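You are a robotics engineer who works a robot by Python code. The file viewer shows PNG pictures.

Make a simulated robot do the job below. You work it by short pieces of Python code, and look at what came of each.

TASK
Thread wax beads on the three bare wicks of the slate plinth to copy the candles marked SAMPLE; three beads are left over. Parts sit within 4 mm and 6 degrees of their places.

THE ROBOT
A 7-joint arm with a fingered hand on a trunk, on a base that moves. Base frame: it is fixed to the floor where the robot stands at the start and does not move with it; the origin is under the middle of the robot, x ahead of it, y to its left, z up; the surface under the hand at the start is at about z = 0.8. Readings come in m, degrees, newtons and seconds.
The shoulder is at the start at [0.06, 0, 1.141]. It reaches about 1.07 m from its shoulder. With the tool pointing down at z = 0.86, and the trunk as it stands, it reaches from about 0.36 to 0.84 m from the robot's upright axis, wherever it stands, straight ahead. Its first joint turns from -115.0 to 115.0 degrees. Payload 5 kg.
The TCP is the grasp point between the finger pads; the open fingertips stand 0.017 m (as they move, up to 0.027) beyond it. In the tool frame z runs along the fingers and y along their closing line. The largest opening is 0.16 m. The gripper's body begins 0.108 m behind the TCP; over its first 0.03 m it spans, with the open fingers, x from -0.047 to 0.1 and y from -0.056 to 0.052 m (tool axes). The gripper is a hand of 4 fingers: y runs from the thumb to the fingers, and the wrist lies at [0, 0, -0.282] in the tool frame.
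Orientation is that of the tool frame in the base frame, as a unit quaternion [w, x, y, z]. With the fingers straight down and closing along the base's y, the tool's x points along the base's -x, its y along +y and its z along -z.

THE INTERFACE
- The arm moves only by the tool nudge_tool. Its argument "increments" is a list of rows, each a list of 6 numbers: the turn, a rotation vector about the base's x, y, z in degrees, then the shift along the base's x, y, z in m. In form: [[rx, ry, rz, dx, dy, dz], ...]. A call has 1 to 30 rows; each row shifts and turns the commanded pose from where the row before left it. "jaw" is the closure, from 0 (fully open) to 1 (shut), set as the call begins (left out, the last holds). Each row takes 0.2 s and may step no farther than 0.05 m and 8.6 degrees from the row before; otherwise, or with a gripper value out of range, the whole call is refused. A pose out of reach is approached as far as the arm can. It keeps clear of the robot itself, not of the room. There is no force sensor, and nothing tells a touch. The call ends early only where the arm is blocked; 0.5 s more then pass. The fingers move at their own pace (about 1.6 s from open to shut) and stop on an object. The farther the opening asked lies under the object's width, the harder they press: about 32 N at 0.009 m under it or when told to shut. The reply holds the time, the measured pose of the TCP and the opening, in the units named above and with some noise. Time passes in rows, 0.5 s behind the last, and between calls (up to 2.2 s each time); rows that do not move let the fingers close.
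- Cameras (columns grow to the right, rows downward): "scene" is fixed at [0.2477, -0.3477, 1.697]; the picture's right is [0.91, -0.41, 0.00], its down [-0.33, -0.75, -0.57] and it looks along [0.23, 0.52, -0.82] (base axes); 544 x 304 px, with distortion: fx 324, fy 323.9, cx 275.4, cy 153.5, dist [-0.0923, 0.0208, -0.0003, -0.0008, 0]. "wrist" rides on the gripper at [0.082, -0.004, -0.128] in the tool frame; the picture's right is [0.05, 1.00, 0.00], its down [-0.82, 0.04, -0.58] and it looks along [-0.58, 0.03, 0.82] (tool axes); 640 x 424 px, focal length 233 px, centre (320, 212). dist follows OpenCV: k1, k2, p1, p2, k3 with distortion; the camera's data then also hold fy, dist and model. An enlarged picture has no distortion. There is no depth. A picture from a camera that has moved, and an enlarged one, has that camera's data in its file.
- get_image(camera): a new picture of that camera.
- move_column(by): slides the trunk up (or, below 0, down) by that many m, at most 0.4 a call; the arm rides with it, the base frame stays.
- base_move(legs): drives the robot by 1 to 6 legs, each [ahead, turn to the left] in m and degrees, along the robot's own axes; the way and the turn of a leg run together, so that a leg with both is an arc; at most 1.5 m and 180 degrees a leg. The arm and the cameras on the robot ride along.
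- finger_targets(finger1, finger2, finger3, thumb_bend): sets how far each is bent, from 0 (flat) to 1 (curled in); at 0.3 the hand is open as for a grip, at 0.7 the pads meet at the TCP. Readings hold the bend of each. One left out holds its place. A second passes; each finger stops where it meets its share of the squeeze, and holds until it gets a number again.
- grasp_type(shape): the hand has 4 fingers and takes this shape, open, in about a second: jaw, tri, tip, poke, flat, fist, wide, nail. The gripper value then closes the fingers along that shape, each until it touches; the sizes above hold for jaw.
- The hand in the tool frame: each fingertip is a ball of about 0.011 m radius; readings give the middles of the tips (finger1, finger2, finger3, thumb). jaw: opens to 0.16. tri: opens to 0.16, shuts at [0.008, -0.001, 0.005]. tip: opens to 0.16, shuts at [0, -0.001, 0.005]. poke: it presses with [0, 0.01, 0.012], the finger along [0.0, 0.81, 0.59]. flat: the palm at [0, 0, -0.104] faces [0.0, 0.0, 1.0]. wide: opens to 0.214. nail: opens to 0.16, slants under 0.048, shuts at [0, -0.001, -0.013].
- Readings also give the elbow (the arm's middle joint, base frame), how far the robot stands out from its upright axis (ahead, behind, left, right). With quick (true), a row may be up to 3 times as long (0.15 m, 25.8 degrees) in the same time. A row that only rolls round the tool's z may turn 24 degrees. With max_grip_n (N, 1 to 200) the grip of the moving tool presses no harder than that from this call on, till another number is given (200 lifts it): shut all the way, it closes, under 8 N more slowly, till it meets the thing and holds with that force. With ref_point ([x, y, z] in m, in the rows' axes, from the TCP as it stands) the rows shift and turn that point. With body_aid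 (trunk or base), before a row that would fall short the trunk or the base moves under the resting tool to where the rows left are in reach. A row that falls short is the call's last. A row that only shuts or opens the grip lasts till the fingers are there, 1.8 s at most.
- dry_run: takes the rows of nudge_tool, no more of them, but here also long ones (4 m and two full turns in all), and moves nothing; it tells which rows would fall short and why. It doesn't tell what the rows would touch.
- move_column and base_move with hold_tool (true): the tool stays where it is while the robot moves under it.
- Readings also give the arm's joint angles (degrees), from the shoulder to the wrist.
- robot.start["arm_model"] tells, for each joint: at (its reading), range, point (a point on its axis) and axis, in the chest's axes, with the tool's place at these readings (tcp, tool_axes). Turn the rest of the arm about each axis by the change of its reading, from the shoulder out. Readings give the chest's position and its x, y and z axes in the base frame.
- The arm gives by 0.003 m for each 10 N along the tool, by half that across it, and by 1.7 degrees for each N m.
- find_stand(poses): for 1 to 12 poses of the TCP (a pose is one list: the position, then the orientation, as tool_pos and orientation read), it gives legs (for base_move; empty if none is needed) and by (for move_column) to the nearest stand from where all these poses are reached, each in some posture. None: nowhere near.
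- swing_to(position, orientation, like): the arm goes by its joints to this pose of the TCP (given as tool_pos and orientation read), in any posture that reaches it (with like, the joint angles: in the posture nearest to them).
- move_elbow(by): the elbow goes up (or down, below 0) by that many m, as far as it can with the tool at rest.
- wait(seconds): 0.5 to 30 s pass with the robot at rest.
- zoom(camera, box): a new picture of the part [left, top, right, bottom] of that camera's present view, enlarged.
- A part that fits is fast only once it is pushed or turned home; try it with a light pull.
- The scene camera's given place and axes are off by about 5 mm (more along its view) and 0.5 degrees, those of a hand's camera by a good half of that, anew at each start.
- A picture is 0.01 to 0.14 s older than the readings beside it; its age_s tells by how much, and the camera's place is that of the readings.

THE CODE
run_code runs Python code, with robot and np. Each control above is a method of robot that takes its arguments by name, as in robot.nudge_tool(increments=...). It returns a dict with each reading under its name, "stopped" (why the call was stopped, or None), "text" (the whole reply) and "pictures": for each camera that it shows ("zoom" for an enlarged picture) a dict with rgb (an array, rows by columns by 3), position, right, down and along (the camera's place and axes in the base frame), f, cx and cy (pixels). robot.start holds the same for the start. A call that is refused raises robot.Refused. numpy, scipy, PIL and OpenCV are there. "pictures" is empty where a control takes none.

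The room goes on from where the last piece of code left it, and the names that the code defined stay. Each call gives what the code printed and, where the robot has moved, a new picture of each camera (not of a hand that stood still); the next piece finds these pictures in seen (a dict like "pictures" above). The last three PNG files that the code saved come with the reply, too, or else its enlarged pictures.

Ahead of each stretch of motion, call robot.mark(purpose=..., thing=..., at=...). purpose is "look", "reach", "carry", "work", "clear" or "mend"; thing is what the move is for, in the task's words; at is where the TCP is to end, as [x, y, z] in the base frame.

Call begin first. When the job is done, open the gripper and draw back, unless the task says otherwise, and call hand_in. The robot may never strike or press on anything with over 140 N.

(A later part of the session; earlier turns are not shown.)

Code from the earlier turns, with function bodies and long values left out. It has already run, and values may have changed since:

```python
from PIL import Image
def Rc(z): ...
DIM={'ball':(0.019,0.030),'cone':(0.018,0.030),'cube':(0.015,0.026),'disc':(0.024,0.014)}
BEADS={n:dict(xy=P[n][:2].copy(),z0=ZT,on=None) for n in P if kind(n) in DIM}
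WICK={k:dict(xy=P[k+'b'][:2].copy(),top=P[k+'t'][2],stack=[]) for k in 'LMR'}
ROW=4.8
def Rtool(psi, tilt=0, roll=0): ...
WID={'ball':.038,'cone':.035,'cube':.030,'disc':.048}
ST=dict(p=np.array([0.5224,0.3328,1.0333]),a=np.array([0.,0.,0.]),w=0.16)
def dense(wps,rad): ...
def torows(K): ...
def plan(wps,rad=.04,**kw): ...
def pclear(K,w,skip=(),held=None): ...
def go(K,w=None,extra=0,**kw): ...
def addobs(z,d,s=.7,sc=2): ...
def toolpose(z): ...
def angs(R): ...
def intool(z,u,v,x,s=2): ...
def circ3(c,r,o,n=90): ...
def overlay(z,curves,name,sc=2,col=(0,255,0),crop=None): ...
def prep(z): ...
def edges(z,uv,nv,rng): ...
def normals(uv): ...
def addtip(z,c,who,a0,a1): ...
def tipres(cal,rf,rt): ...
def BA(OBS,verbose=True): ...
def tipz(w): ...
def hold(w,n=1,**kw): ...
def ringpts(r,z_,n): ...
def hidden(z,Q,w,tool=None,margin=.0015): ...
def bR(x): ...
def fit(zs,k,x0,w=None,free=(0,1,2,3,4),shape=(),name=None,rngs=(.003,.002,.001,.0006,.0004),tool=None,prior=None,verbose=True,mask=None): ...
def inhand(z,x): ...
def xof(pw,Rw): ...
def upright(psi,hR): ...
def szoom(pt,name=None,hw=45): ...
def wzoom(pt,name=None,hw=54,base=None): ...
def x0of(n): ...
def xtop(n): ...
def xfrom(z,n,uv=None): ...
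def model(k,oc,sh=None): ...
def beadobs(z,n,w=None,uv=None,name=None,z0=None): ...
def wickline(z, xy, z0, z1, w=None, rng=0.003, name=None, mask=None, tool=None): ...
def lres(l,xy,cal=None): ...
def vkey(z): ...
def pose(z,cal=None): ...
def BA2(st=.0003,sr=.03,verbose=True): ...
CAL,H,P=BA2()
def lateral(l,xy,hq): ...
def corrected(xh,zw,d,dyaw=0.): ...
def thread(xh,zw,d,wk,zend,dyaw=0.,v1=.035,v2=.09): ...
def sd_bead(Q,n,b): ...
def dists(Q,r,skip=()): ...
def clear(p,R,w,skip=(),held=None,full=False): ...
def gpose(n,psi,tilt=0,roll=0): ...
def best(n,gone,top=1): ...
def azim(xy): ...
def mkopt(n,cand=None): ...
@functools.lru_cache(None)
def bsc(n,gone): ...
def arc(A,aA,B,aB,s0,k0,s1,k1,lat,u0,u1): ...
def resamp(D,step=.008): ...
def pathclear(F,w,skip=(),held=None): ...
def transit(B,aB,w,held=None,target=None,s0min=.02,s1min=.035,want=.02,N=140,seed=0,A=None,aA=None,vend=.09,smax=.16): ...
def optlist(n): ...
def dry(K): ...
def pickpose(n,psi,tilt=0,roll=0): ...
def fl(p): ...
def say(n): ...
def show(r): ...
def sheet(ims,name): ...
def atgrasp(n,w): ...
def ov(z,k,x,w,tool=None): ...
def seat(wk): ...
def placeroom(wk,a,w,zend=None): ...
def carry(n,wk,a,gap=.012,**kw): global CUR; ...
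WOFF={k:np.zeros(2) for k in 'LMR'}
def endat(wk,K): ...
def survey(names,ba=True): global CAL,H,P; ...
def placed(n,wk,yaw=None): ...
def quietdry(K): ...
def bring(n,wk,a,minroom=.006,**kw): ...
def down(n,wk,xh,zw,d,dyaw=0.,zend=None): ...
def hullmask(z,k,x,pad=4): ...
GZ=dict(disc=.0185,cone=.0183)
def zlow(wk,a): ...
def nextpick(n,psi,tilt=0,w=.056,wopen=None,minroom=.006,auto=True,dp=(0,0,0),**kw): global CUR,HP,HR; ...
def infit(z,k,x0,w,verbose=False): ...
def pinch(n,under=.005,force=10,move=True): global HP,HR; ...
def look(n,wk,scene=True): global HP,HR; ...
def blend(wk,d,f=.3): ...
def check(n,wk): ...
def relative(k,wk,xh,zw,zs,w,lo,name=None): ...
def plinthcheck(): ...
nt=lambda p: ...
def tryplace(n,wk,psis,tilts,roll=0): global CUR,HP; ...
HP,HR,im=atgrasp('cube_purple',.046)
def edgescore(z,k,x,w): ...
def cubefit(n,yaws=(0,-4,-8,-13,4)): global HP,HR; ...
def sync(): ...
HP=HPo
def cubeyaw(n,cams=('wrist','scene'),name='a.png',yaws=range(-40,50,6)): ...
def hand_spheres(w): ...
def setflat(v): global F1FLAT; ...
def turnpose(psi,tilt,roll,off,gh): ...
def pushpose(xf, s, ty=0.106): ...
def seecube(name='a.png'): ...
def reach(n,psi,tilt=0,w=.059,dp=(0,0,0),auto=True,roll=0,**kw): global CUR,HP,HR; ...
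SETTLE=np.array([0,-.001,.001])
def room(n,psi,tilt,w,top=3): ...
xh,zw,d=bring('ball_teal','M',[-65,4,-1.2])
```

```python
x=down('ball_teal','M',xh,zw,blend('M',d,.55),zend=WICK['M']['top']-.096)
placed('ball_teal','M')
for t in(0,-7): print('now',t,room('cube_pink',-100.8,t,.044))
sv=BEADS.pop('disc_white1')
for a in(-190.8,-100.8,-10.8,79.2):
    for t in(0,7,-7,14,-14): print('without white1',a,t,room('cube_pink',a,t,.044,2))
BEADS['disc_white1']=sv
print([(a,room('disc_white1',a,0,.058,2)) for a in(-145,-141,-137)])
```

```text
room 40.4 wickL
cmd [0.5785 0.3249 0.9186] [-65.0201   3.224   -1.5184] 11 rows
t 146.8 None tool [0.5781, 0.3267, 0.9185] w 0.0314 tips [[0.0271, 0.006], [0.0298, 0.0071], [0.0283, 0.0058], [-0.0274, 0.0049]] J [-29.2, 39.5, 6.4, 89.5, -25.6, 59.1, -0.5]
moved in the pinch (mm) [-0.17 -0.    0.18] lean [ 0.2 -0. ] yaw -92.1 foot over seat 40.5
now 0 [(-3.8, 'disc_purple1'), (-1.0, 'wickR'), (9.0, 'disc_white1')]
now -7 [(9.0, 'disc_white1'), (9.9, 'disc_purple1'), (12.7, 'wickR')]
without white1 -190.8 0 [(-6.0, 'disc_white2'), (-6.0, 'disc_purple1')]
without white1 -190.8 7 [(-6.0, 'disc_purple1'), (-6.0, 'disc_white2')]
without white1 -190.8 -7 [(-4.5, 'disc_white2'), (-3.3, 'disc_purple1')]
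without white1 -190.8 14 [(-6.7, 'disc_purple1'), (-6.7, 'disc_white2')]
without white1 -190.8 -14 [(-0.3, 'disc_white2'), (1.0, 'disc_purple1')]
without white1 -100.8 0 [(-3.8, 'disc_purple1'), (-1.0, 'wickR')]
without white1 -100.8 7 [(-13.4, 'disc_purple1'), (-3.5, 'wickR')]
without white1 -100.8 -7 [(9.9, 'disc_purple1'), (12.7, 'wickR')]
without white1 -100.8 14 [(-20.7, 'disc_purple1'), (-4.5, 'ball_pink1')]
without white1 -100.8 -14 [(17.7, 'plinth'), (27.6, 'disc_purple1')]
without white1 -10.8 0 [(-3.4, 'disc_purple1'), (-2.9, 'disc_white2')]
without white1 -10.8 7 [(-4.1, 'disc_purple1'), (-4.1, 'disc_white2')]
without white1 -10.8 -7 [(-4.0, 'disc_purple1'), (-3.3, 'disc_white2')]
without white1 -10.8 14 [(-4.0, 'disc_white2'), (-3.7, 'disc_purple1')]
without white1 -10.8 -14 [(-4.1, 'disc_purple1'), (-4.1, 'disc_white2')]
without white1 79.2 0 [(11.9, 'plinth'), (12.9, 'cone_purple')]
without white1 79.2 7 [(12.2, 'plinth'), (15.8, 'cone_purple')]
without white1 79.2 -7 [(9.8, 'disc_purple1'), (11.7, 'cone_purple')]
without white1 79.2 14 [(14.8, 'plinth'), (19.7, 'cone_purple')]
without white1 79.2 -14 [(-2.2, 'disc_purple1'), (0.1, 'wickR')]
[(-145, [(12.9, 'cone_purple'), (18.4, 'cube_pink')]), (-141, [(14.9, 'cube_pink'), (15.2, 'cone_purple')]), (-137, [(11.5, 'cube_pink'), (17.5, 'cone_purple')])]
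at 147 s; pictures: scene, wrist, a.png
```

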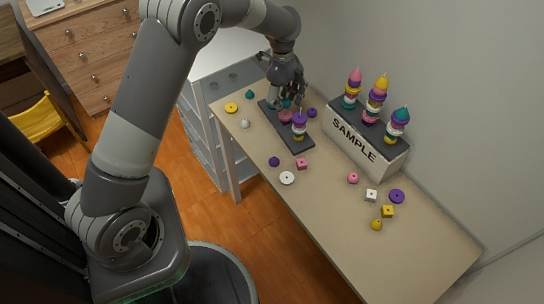

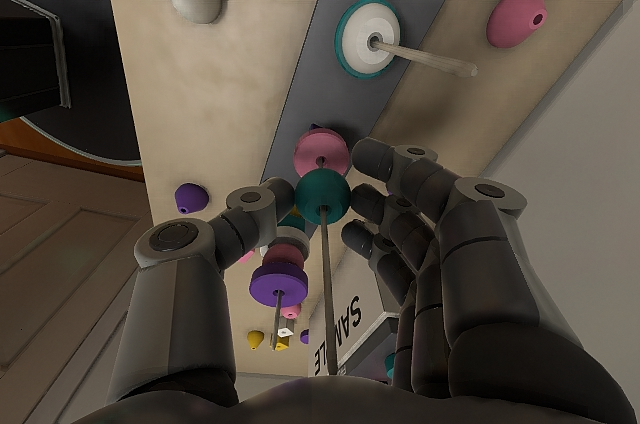

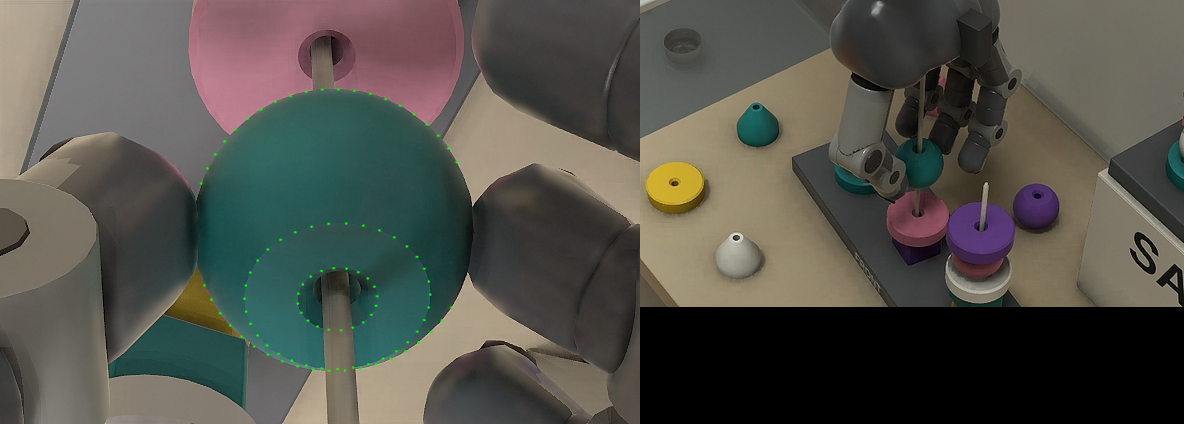

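```python
print(room('cube_pink',-100.8,-6,.044)); tryplace('cube_pink','L',[-85.2],[-6,-5])
nextpick('cube_pink',-100.8,tilt=-5.7,w=.045,dp=(0,0,.0006),minroom=.005,auto=False)
```

```text
[(7.5, 'disc_purple1'), (8.9, 'disc_white1'), (10.3, 'wickR')]
cube_pink at L tilt -6 [(-85.2, 4, 'wickM')]
cube_pink at L tilt -5 [(-85.2, 6, 'wickM')]
path [0.086 0.07  0.074 0.076 0.031 0.042 0.954] 13 rows, top 1.028 least room 7.3 mm to disc_purple1 at [   0.556    0.142    0.823 -100.8     -5.7      0.   ]
room apart from the bead let go 7.3 disc_purple1
t 148.3 None tool [0.578, 0.3267, 0.9185] w 0.0456 tips [[0.0328, 0.0064], [0.0335, 0.0057], [0.0324, 0.006], [-0.0369, 0.004]] J [-29.2, 39.4, 6.5, 89.6, -25.6, 59.0, -0.4]
cmd [0.5564 0.1424 0.8229] [-100.8   -5.7    0. ] 13 rows
t 151.1 None tool [0.5565, 0.1427, 0.823] w 0.0463 tips [[0.0328, 0.0064], [0.0335, 0.0057], [0.0324, 0.006], [-0.0369, 0.004]] J [-11.5, 38.1, 2.3, 111.2, -1.1, 33.2, 9.2]
bead in the open hand (mm) [-1.89 -0.31 20.44] foot at (command frame) [0.5562 0.1426 0.8023] map [0.556  0.1429] yaw -10.7
NOT PINCHED [-0.0004 -0.0003  0.0051]
at 151 s; pictures: scene, wrist, a.png
```

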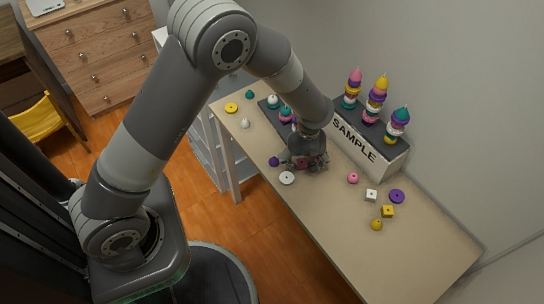

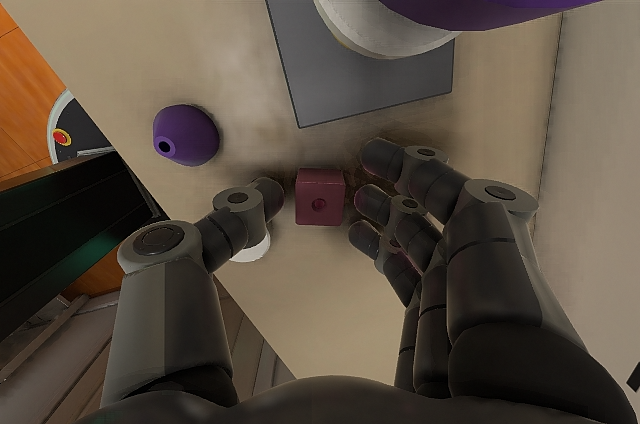

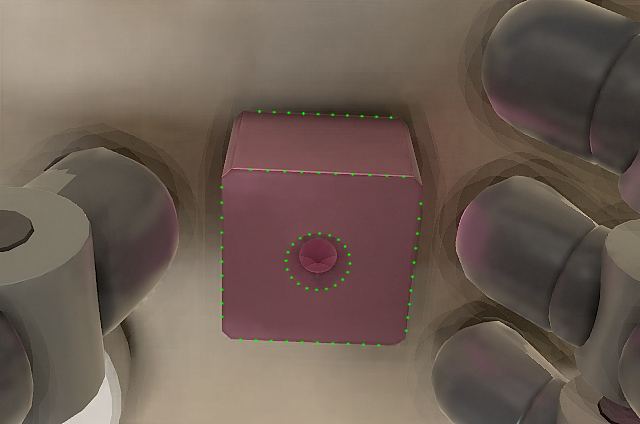

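```python
hold(.025,max_grip_n=10); im=cubefit('cube_pink',yaws=(0,2))
yw=np.degrees(xof(np.zeros(3),Rtool(*ST['a'])@HR)[5])
xh,zw,d=bring('cube_pink','L',[-100.8+ROW-yw,-5.7,-.8],minroom=.005)
```

```text
t 152.4 None tool [0.5557, 0.1436, 0.8227] w 0.0263 tips [[0.0192, 0.0055], [0.0254, 0.006], [0.0225, 0.0052], [-0.0231, 0.0031]] J [-11.5, 38.0, 2.3, 111.3, -1.1, 33.1, 9.2]
score 0.79 held at [-2.    2.21 20.19] lean [0.4 2.6] yaw -10.3
room at the wick (5, 'wickM')
path [0.09  0.142 0.004 0.085 0.002 0.25  0.805] 14 rows, top 1.055 least room 7.3 mm to disc_purple1 at [   0.556    0.142    0.823 -100.8     -5.7      0.   ]
cmd [0.5722 0.413  1.008 ] [-85.6443  -5.7     -0.8   ] 14 rows
t 155.7 None tool [0.5714, 0.4137, 1.0072] w 0.0254 tips [[0.0209, 0.0061], [0.0253, 0.0069], [0.024, 0.0061], [-0.0254, 0.0044]] J [-32.4, 37.9, 7.1, 78.0, -19.9, 71.3, 14.0]
cube foot [0.5723 0.4127 0.9855] tilt rx,ry [ 0.12 -0.47] yaw 4.3 med px 0.23 n 124 []
 reading-cmd [-0.9 -0.2 -0.8] in hand [-2.26  0.76 21.53] foot over tip 11.6
 wrist: wick-bead 0.24 mm along [0.9785 0.2061] (map 1.84) n 40 len 79 dia 3.5
 scene lean [ 1.4 -0.4  4.9]
 scene: wick-bead 0.13 mm along [-0.9173  0.3981] (map -0.83) n 39 dia 3.2 bead shift [1.1 0.7]
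 => [0.14 0.71] map: [1.56 1.5 ] lines 2
 wick in the command frame - map [-0.48 -0.55]
at 156 s; pictures: scene, wrist, a.png
```

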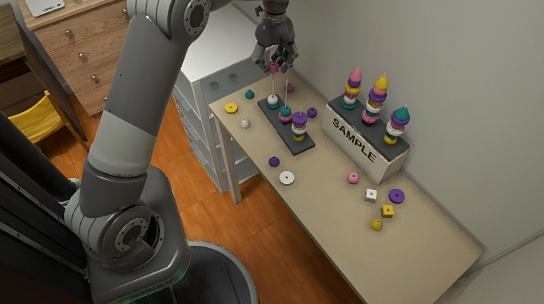

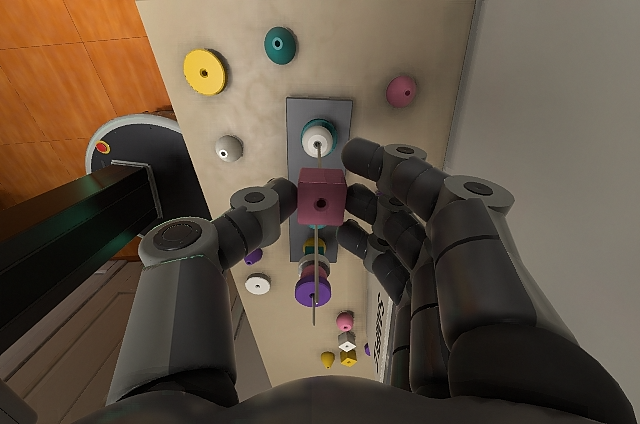

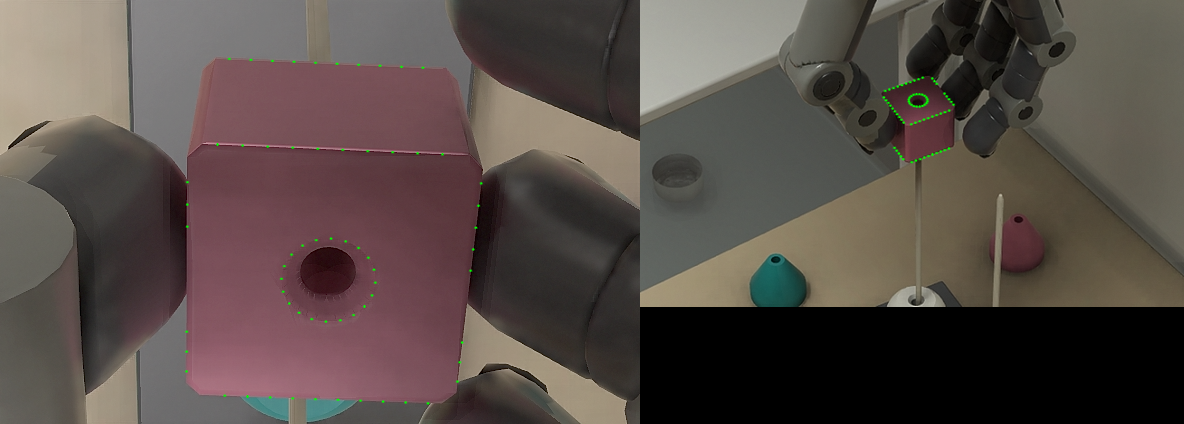

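```python
x=down('cube_pink','L',xh,zw,blend('L',d,.5),dyaw=.3,zend=seat('L')+.0015-(Rtool(*ST['a'])@HP)[2])
placed('cube_pink','L'); optlist('disc_yellow'); optlist('disc_white1')
```

```text
room 4.7 wickM
cmd [0.5726 0.4135 0.8839] [-85.3913  -5.6143  -0.3225] 11 rows
t 158.4 None tool [0.5729, 0.4158, 0.8832] w 0.025 tips [[0.0209, 0.0061], [0.0252, 0.0056], [0.024, 0.0061], [-0.0248, 0.0043]] J [-31.4, 47.2, 8.5, 81.2, -17.3, 56.8, 18.7]
moved in the pinch (mm) [-0.14  0.05 -0.45] lean [-0.2 -0.3] yaw 4.5 foot over seat 1.9
disc_yellow tilt 0 -210:13 -205:9 -200:7 -195:7 -190:9 -185:11 -180:13 -175:15 -170:16 -165:15 -160:15 -155:14 -150:12 -145:10 -140:7 -135:7 -130:8 -125:12 -120:14 -115:17 -110:16 -105:12 -100:10 -95:10 -90:11 -85:14 -80:16 -75:18 -70:18 -65:18 -60:18 -55:17 -50:15 -45:13 -40:11 -35:10 -30:11 -25:14 -20:17 -15:19 -10:22 -5:21 0:20 5:20 10:20 15:20 20:20 25:20 30:21 35:23 40:26 45:29 50:33 55:36 60:40 65:40 70:39 75:37 80:33 85:30 90:27 95:24 100:23
disc_white1 tilt 0 -250:42 -245:38 -240:35 -235:33 -230:32 -225:30 -220:27 -215:23 -210:19 -205:16 -200:13 -195:11 -190:7 -185:5 -180:5 -175:4 -170:4 -165:5 -160:5 -155:6 -150:9 -145:12 -140:15 -135:18 -130:21 -125:25 -120:29 -115:33 -110:36 -105:40 -100:40 -95:36 -90:32 -85:28 -80:23 -75:20 -70:19 -65:17 -60:13 -55:9 -50:6 -45:2 20:1 60:1 65:4 70:8 75:12
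at 158 s; pictures: scene, wrist, a.png
```

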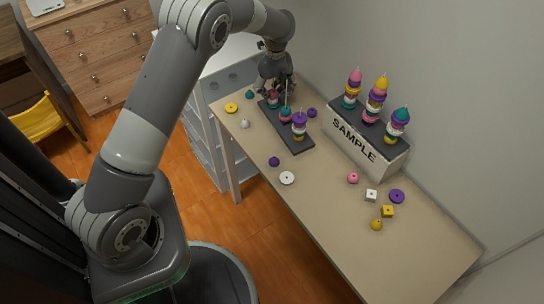

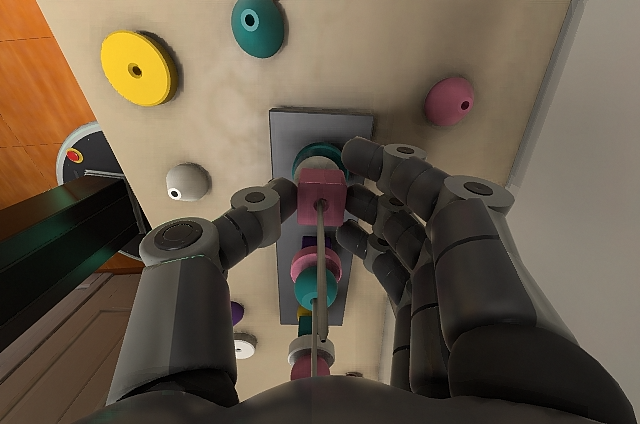

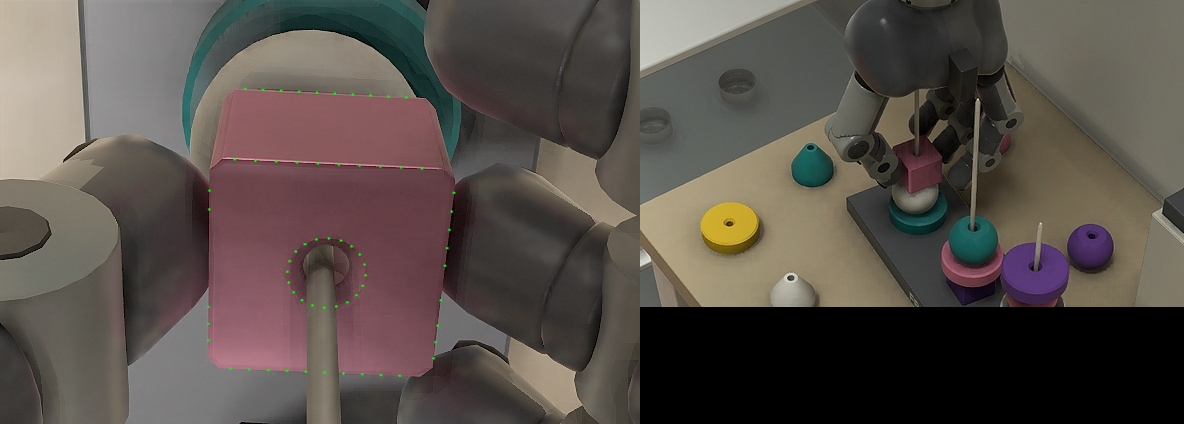

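```python
nextpick('disc_yellow',-70,w=.059,dp=(0,-.0015,0),minroom=.004,auto=False)
o=cubeyaw('cube_pink',cams=('scene',),name='b.png',yaws=(-6,0,5,10,16))
```

```text
path [0.086 0.116 0.03  0.096 0.016 0.339 0.723] 12 rows, top 1.008 least room 4.7 mm to wickM at [  0.573   0.414   0.884 -85.391  -5.614  -0.322]
room apart from the bead let go 4.7 wickM
t 159.7 None tool [0.573, 0.4159, 0.8834] w 0.0597 tips [[0.0406, 0.0063], [0.0401, 0.0066], [0.0394, 0.0055], [-0.0421, 0.0041]] J [-31.4, 47.2, 8.5, 81.2, -17.3, 56.8, 18.7]
cmd [0.4296 0.4693 0.8198] [-70.   0.   0.] 12 rows
t 162.5 None tool [0.4293, 0.4719, 0.8197] w 0.0597 tips [[0.0406, 0.0063], [0.0401, 0.0066], [0.0394, 0.0055], [-0.0421, 0.0041]] J [-45.2, 47.9, 9.3, 91.7, -23.0, 48.0, 26.8]
bead in the open hand (mm) [-0.59 -0.39 16.59] foot at (command frame) [0.4294 0.4686 0.8032] map [0.4291 0.4706] yaw 0.0
NOT PINCHED [-0.0006 -0.0004  0.005 ]
cube_pink scene score 0.92 yaw 3.9 off wick [0.6 1.1]
at 163 s; pictures: scene, wrist, a.png, b.png
```

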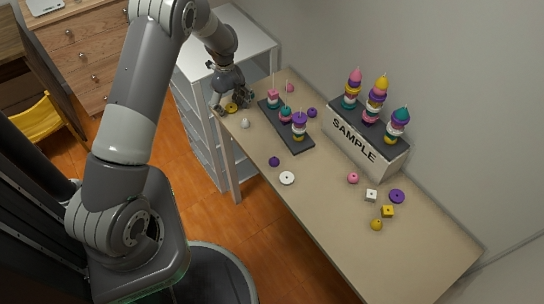

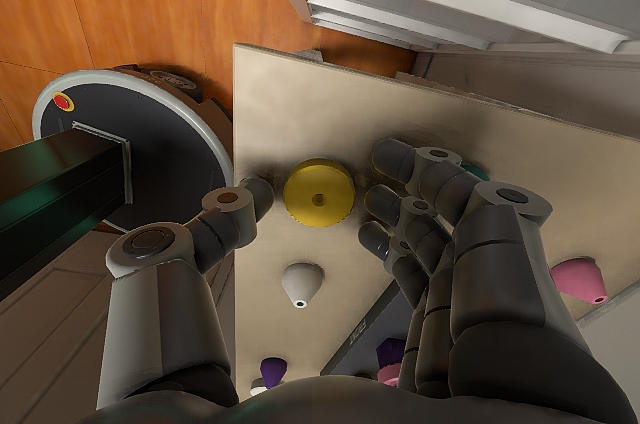

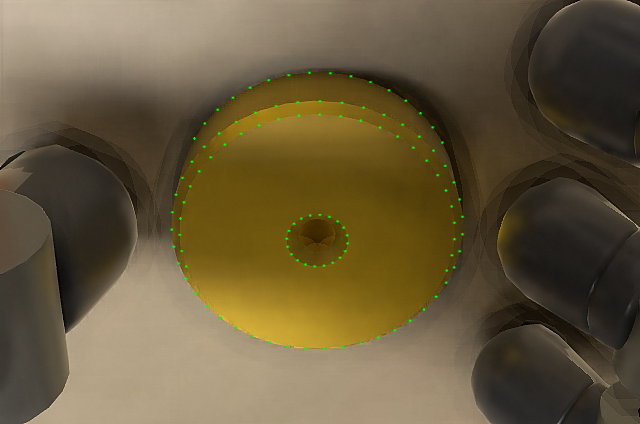

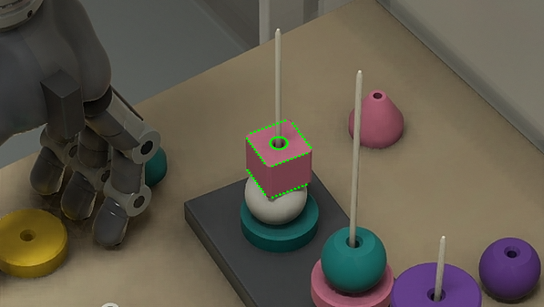

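```python
im=pinch('disc_yellow')
xh,zw,d=bring('disc_yellow','L',[-66,0,-.3])
```

```text
t 164.0 None tool [0.4294, 0.4718, 0.8199] w 0.0428 tips [[0.0282, 0.0051], [0.0337, 0.0058], [0.029, 0.0061], [-0.0316, 0.0031]] J [-45.2, 47.8, 9.3, 91.8, -23.0, 47.9, 26.8]
held at (mm) [-0.55  1.86 16.29] lean about tool x,y [ 1.48 -0.02] yaw 0.0
room at the wick (34, 'wickM')
path [ 0.032  0.109  0.004  0.063 -0.001  0.396  0.821] 11 rows, top 1.026 least room 13.0 mm to wickL at [  0.573   0.413   1.004 -66.      0.     -0.3  ]
cmd [0.5726 0.4134 1.004 ] [-66.    0.   -0.3] 11 rows
t 166.7 None tool [0.5717, 0.4151, 1.0018] w 0.0429 tips [[0.0305, 0.0062], [0.033, 0.0068], [0.0319, 0.0061], [-0.0358, 0.0038]] J [-33.3, 41.0, 9.2, 73.2, -28.5, 78.0, -2.9]
disc foot [0.5729 0.4146 0.9838] tilt rx,ry [0.95 0.42] yaw 3.9 med px 0.13 n 175 []
 reading-cmd [ 0.1  1.4 -2.5] in hand [-0.26  0.12 17.67] foot over tip 11.6
 wrist: wick-bead -0.00 mm along [0.8842 0.4671] (map 0.68) n 40 len 30 dia 3.5
 scene: wick-bead -0.29 mm along [-0.9173  0.3981] (map -1.05) n 36 dia 3.5 bead shift [1.  0.8]
 => [ 0.18 -0.34] map: [ 0.98 -0.39] lines 2
 wick in the command frame - map [-0.8  -1.38]
at 167 s; pictures: scene, wrist, a.png
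```

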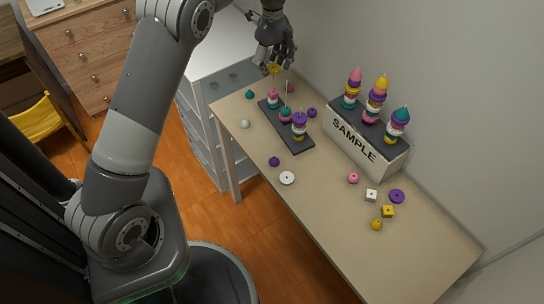

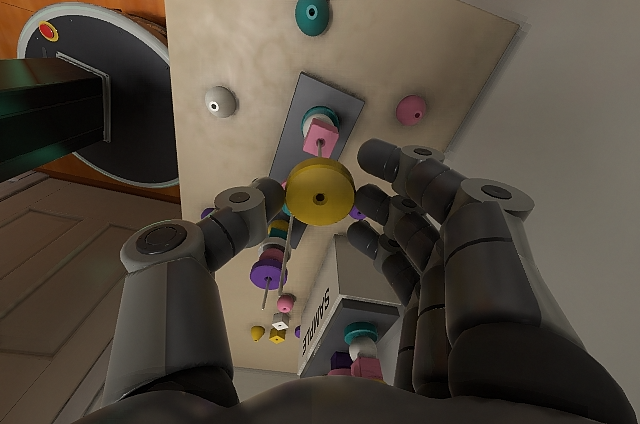

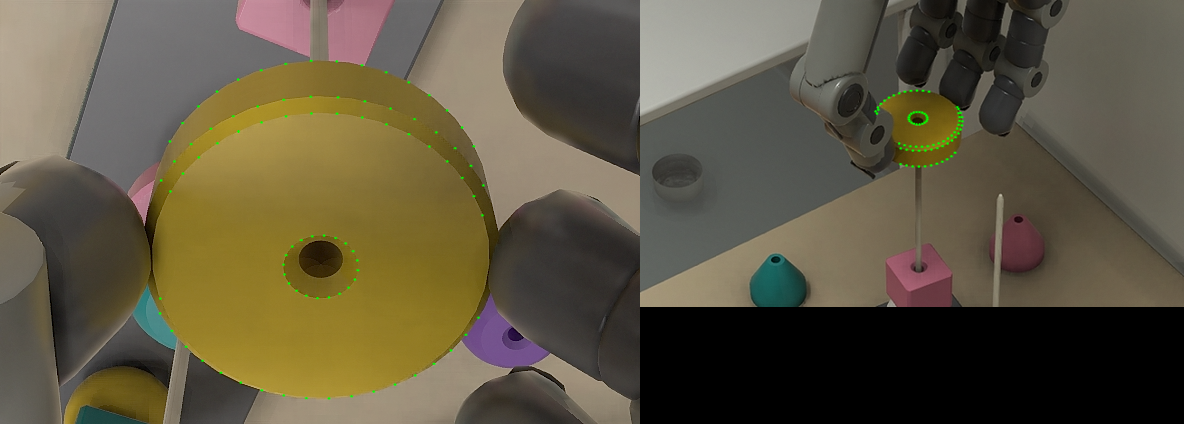

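```python
x=down('disc_yellow','L',xh,zw,blend('L',d,.3))
placed('disc_yellow','L'); optlist('ball_purple')
print([(a,room('ball_purple',a,0,.057)) for a in(-75,-65,-55)])
```

```text
room 36.0 wickM
cmd [0.5728 0.4134 0.9067] [-65.9999   1.0415  -0.2915] 9 rows
t 169.0 None tool [0.5721, 0.4141, 0.9055] w 0.0429 tips [[0.0305, 0.0062], [0.033, 0.0068], [0.0319, 0.0061], [-0.0358, 0.0038]] J [-34.1, 47.4, 8.6, 76.8, -26.9, 66.2, 2.9]
moved in the pinch (mm) [ 0.07 -0.    0.02] lean [ 0. -0.] yaw 3.8 foot over seat 2.3
ball_purple tilt 0 -105:3 -100:7 -95:7 -90:7 -85:7 -80:7 -75:9 -70:11 -65:10 -60:9 -55:8 -50:8 -45:9 -40:10 -35:12 -30:15 -25:16 -20:12 -15:6 50:1 55:5 60:1 70:3
ball_purple tilt 10 -115:3 -110:4 -105:4 -100:5 -95:7 -90:8 -85:7 -80:6 -75:4 -70:5 -65:9 -60:12 -55:13 -50:13 -45:12 -40:10 -35:11 -30:16 -25:22 -20:13 -15:4 70:1
ball_purple tilt -10 -230:1 -225:2 -220:2 -215:3 -210:3 -35:3 -30:3 50:2 55:5 60:8 65:8 70:7 75:6 80:3 85:2
[(-75, [(8.4, 'ball_teal'), (10.5, 'box'), (11.8, 'plinth')]), (-65, [(9.6, 'wall'), (11.7, 'box'), (13.7, 'plinth')]), (-55, [(7.7, 'wall'), (14.4, 'box'), (16.4, 'plinth')])]
at 169 s; pictures: scene, wrist, a.png
```

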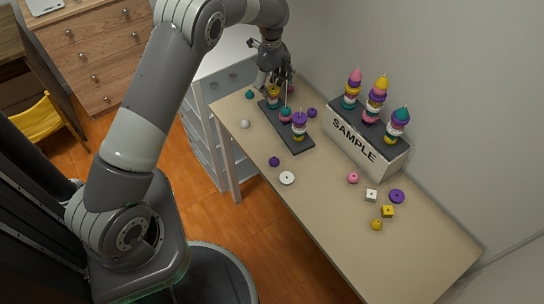

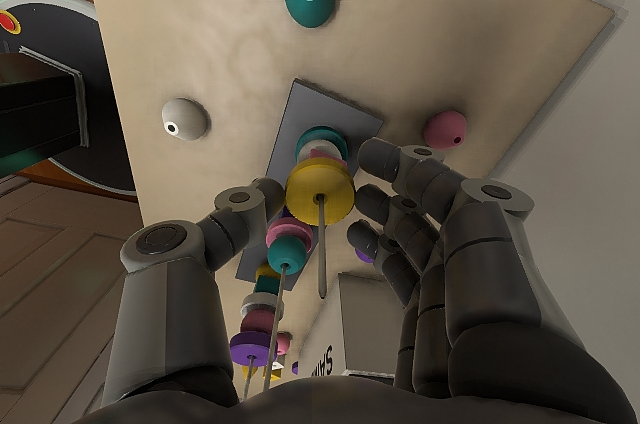

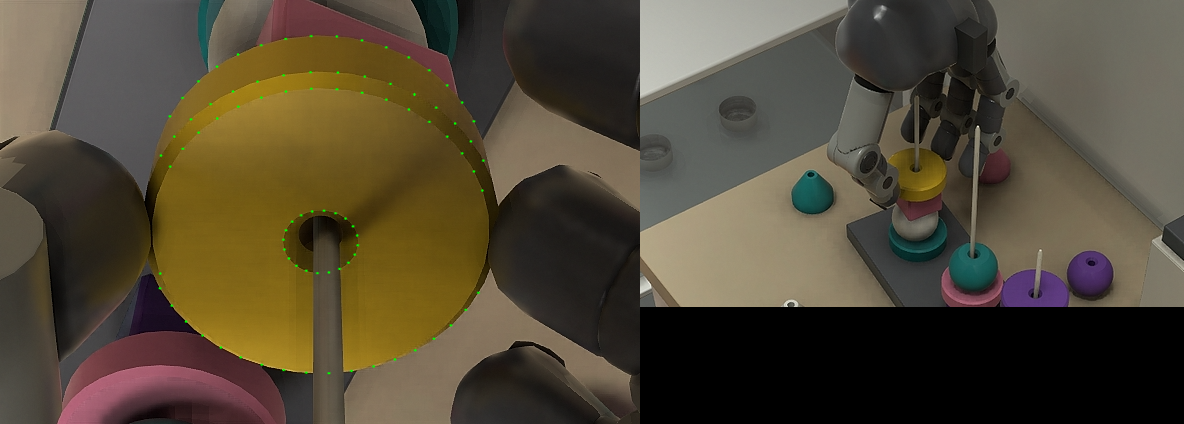

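```python
print([(a,t,room('ball_purple',a,t,.058)) for a in(-29,-26) for t in(0,4)])
nextpick('ball_purple',-27,tilt=4,w=.058,dp=(-.0004,-.001,.0002))
```

```text
[(-29, 0, [(15.0, 'wall'), (17.1, 'box'), (26.9, 'plinth')]), (-29, 4, [(18.1, 'wall'), (23.0, 'box'), (25.8, 'plinth')]), (-26, 0, [(16.5, 'box'), (16.9, 'wall'), (23.8, 'wickM')]), (-26, 4, [(20.2, 'wall'), (22.0, 'box'), (23.2, 'wickM')])]
path [ 0.064  0.1    0.03   0.147 -0.061  0.165  1.   ] 13 rows, top 1.017 least room 3.2 mm to disc_yellow at [  0.573   0.413   0.907 -66.      1.041  -0.291]
room apart from the bead let go 14.6 cube_pink
t 170.1 None tool [0.5722, 0.4142, 0.9052] w 0.0562 tips [[0.0385, 0.0059], [0.039, 0.0066], [0.0392, 0.0067], [-0.0411, 0.0043]] J [-34.1, 47.5, 8.6, 76.8, -26.9, 66.2, 2.9]
cmd [0.6889 0.3259 0.823 ] [-27.   4.   0.] 13 rows
t 173.2 None tool [0.6882, 0.3264, 0.8232] w 0.0568 tips [[0.0385, 0.0059], [0.0393, 0.0072], [0.0392, 0.0067], [-0.0411, 0.0043]] J [-22.0, 60.5, 12.3, 65.8, -34.2, 62.3, -41.4]
bead in the open hand (mm) [ 0.97 -0.32 20.12] foot at (command frame) [0.6892 0.3254 0.8029] map [0.6894 0.3263] yaw 0.0
t 174.7 None tool [0.6883, 0.3264, 0.8234] w 0.0332 tips [[0.0243, 0.005], [0.0292, 0.0075], [0.0257, 0.005], [-0.0274, 0.0018]] J [-22.0, 60.4, 12.3, 65.8, -34.1, 62.3, -41.4]
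held at (mm) [ 1.36  1.83 19.81] lean about tool x,y [2.38 0.45] yaw -0.0
at 175 s; pictures: scene, wrist, a.png
```

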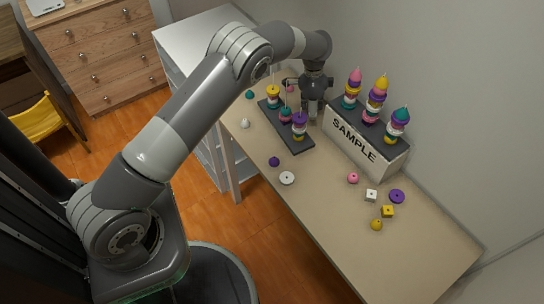

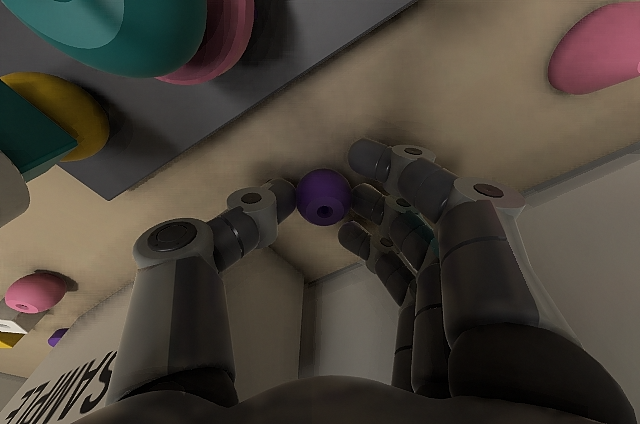

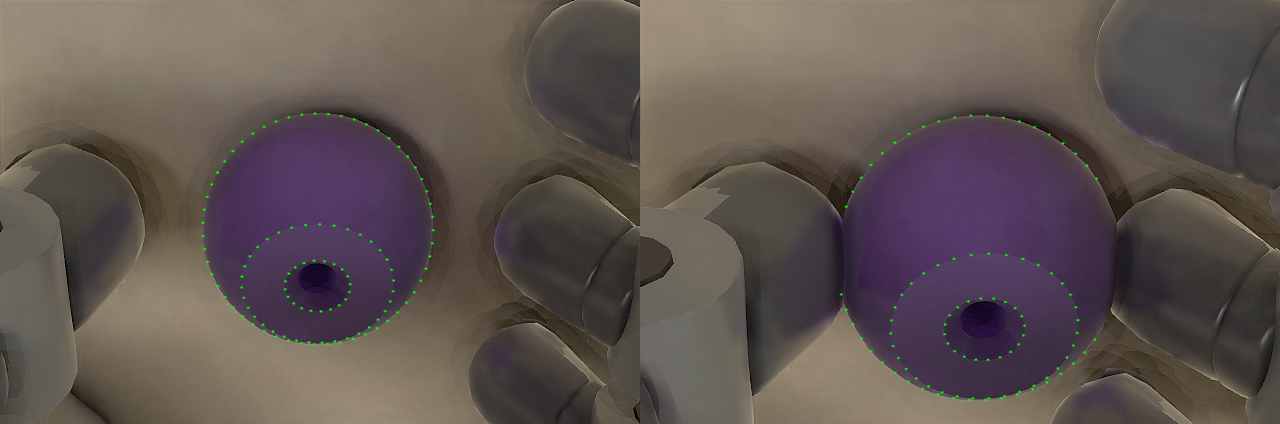

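```python
WOFF['L']=np.array([-.0004,-.0011])
xh,zw,d=bring('ball_purple','L',[-62,3.6,-1.2])
```

```text
room at the wick (46, 'wickM')
path [ 0.053  0.107  0.004  0.097 -0.009  0.175  1.   ] 11 rows, top 1.045 least room 13.1 mm to wickL at [  0.572   0.413   1.008 -62.      3.6    -1.2  ]
cmd [0.5723 0.4125 1.0075] [-62.    3.6  -1.2] 11 rows
t 177.4 None tool [0.5715, 0.4133, 1.007] w 0.0338 tips [[0.0258, 0.0055], [0.0286, 0.0053], [0.0274, 0.0069], [-0.0294, 0.0039]] J [-35.0, 40.4, 8.9, 73.8, -32.3, 78.0, -4.4]
ball foot [0.5733 0.4135 0.9852] tilt rx,ry [1.11 0.07] yaw -34.6 med px 0.16 n 190 []
 reading-cmd [ 0.3  0.4 -1.9] in hand [ 1.47  0.41 20.32] foot over tip 12.5
 wrist: wick-bead 0.53 mm along [0.8288 0.5595] (map 0.89) n 40 len 55 dia 3.6
 scene: wick-bead -0.45 mm along [-0.9173  0.3981] (map -0.21) n 37 dia 3.6 bead shift [0.3 0.8]
 => [0.55 0.16] map: [0.56 0.76] lines 2
 wick in the command frame - map [-0.3  -1.02]
at 177 s; pictures: scene, wrist, a.png
```

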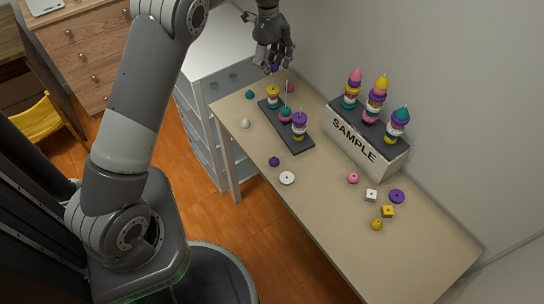

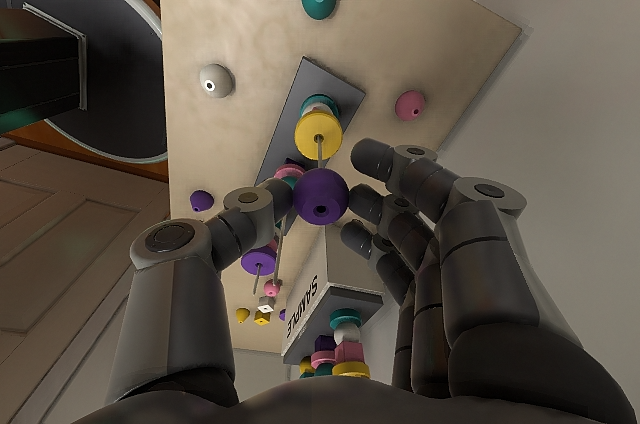

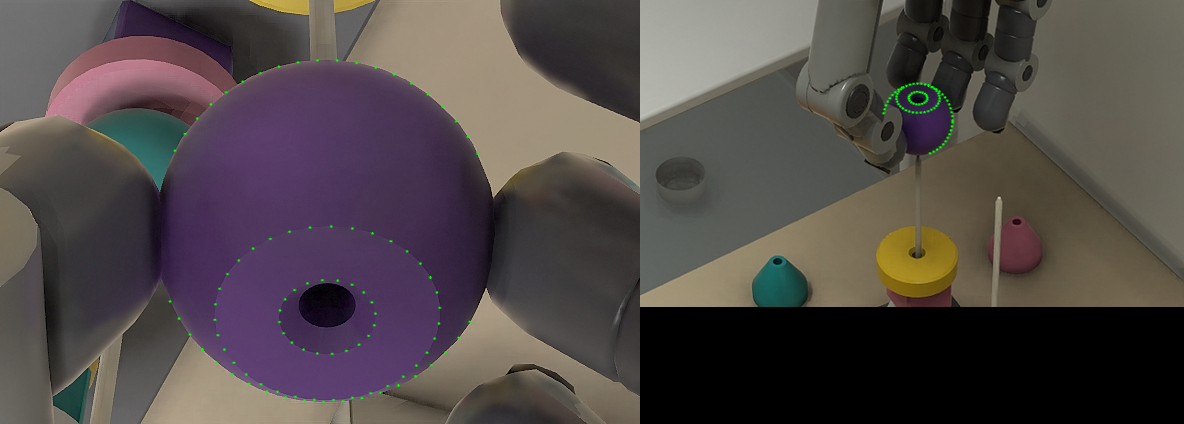

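```python
x=down('ball_purple','L',xh,zw,blend('L',d,.3)); sh_=np.array(Image.open('a.png')); Image.fromarray(sh_).save('b.png')
placed('ball_purple','L')
PE=-78.6; GZ['cone']=.0205
print(room('cone_teal',PE,0,.048))
assert abs(np.degrees(x[3:5])).max()<3
nextpick('cone_teal',PE,w=.048,dp=(.0005,-.002,0),auto=False)
```

```text
room 48.5 wickM
cmd [0.5728 0.413  0.9234] [-61.9672   4.6123  -0.7413] 9 rows
t 179.5 None tool [0.5716, 0.4155, 0.9234] w 0.0327 tips [[0.0275, 0.0063], [0.0278, 0.0067], [0.0274, 0.0069], [-0.0294, 0.0039]] J [-35.8, 46.4, 8.3, 76.1, -31.2, 69.0, 0.8]
moved in the pinch (mm) [0.11 0.06 0.46] lean [0.1 0.1] yaw -34.7 foot over seat 1.8
[(17.0, 'plinth'), (39.6, 'disc_yellow'), (40.0, 'disc_teal')]
path [ 0.03   0.041  0.03   0.045 -0.017  0.102  0.925] 9 rows, top 0.957 least room 3.2 mm to ball_purple at [  0.573   0.413   0.923 -61.967   4.612  -0.741]
room apart from the bead let go 8.7 disc_yellow
t 180.7 None tool [0.5715, 0.4157, 0.9229] w 0.0483 tips [[0.0342, 0.0059], [0.0345, 0.0064], [0.0338, 0.0064], [-0.037, 0.0038]] J [-35.8, 46.4, 8.3, 76.1, -31.2, 68.9, 0.8]
cmd [0.518  0.5079 0.8218] [-78.6   0.    0. ] 9 rows
t 182.8 None tool [0.5178, 0.509, 0.8199] w 0.0485 tips [[0.0342, 0.0059], [0.0345, 0.0064], [0.0338, 0.0064], [-0.037, 0.0038]] J [-43.9, 58.5, 7.2, 69.3, -24.4, 61.8, 24.2]
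bead in the open hand (mm) [-0.22 -1.13 18.64] foot at (command frame) [0.5169 0.5075 0.8032] map [0.517  0.5098] yaw 0.0
NOT PINCHED [-0.0003 -0.0011  0.005 ]
at 183 s; pictures: scene, wrist, b.png, a.png
```

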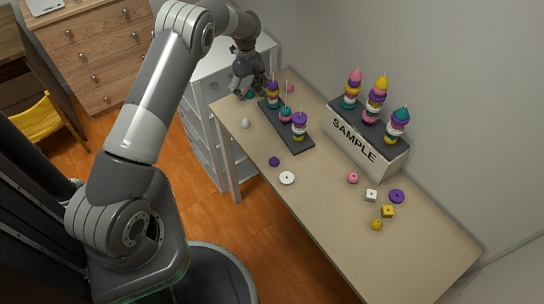

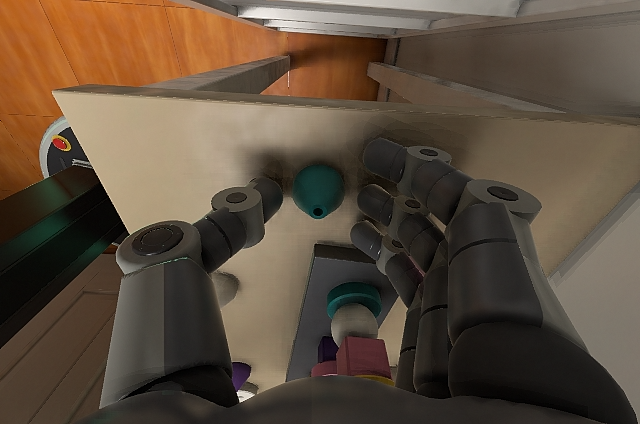

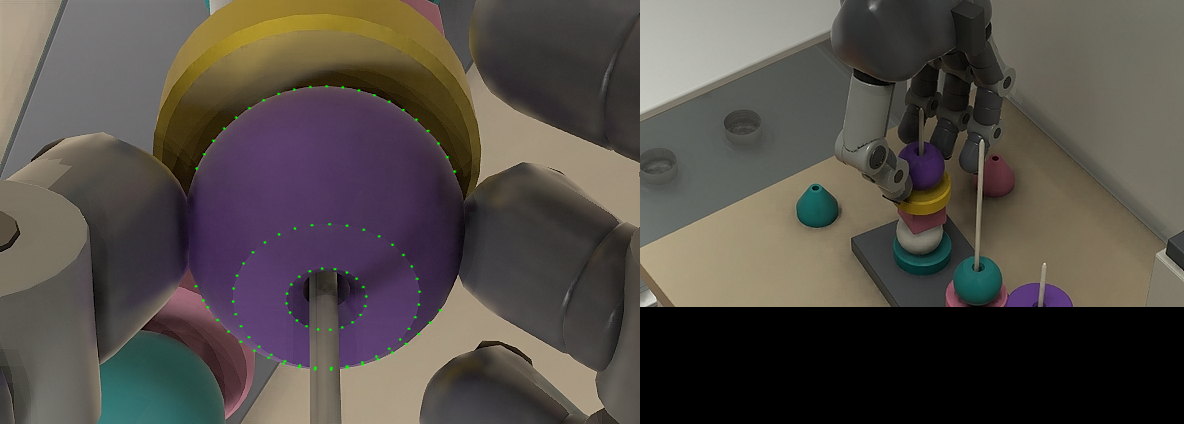

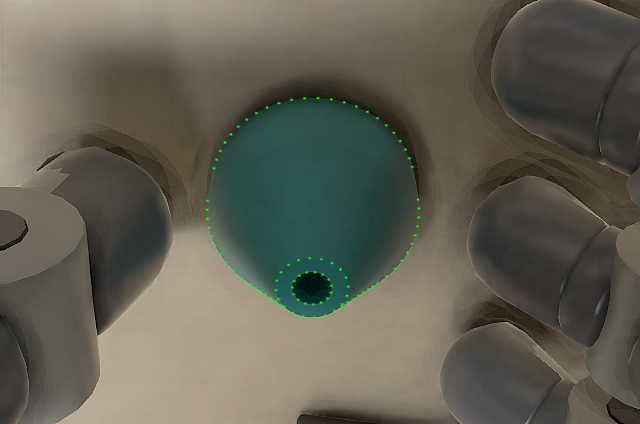

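```python
import inspect
from PIL import Image
s=robot.get_image(camera='scene')['pictures']['scene']; w_=robot.get_image(camera='wrist')['pictures']['wrist']
Image.fromarray(s['rgb']).resize((1632,912),Image.LANCZOS).save('s.png')
Image.fromarray(w_['rgb']).resize((1280,848),Image.LANCZOS).save('w.png')
print(GZ,WID,DIM,H,WOFF,SETTLE,WICK)
```

```text
{'disc': 0.0185, 'cone': 0.0205} {'ball': 0.038, 'cone': 0.035, 'cube': 0.03, 'disc': 0.048} {'ball': (0.019, 0.03), 'cone': (0.018, 0.03), 'cube': (0.015, 0.026), 'disc': (0.024, 0.014)} {'table': np.float64(0.8012985409918343), 'pl': np.float64(0.8167856067558217), 'tLR': np.float64(0.9746848463744421), 'Mt': np.float64(1.014582958467334), 'ball': np.float64(0.8312985409918343), 'cone': np.float64(0.8312985409918343), 'cube': np.float64(0.8272985409918343), 'disc': np.float64(0.8152985409918343)} {'L': array([-0.0004, -0.0011]), 'M': array([-0.0006, -0.001 ]), 'R': array([ 0.    , -0.0006])} [ 0.    -0.001  0.001] {'L': {'xy': array([0.5738, 0.4142]), 'top': np.float64(0.9746848463744421), 'stack': ['disc_teal', 'ball_white', 'cube_pink', 'disc_yellow', 'ball_purple']}, 'M': {'xy': array([0.581 , 0.3262]), 'top': np.float64(1.014582958467334), 'stack': ['cube_purple', 'disc_pink', 'ball_teal']}, 'R': {'xy': array([0.5885, 0.2382]), 'top': np.float64(0.9746848463744421), 'stack': ['ball_yellow', 'cube_teal', 'disc_white2', 'ball_pink1', 'disc_purple1']}}
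at 183 s; pictures: s.png, w.png
```

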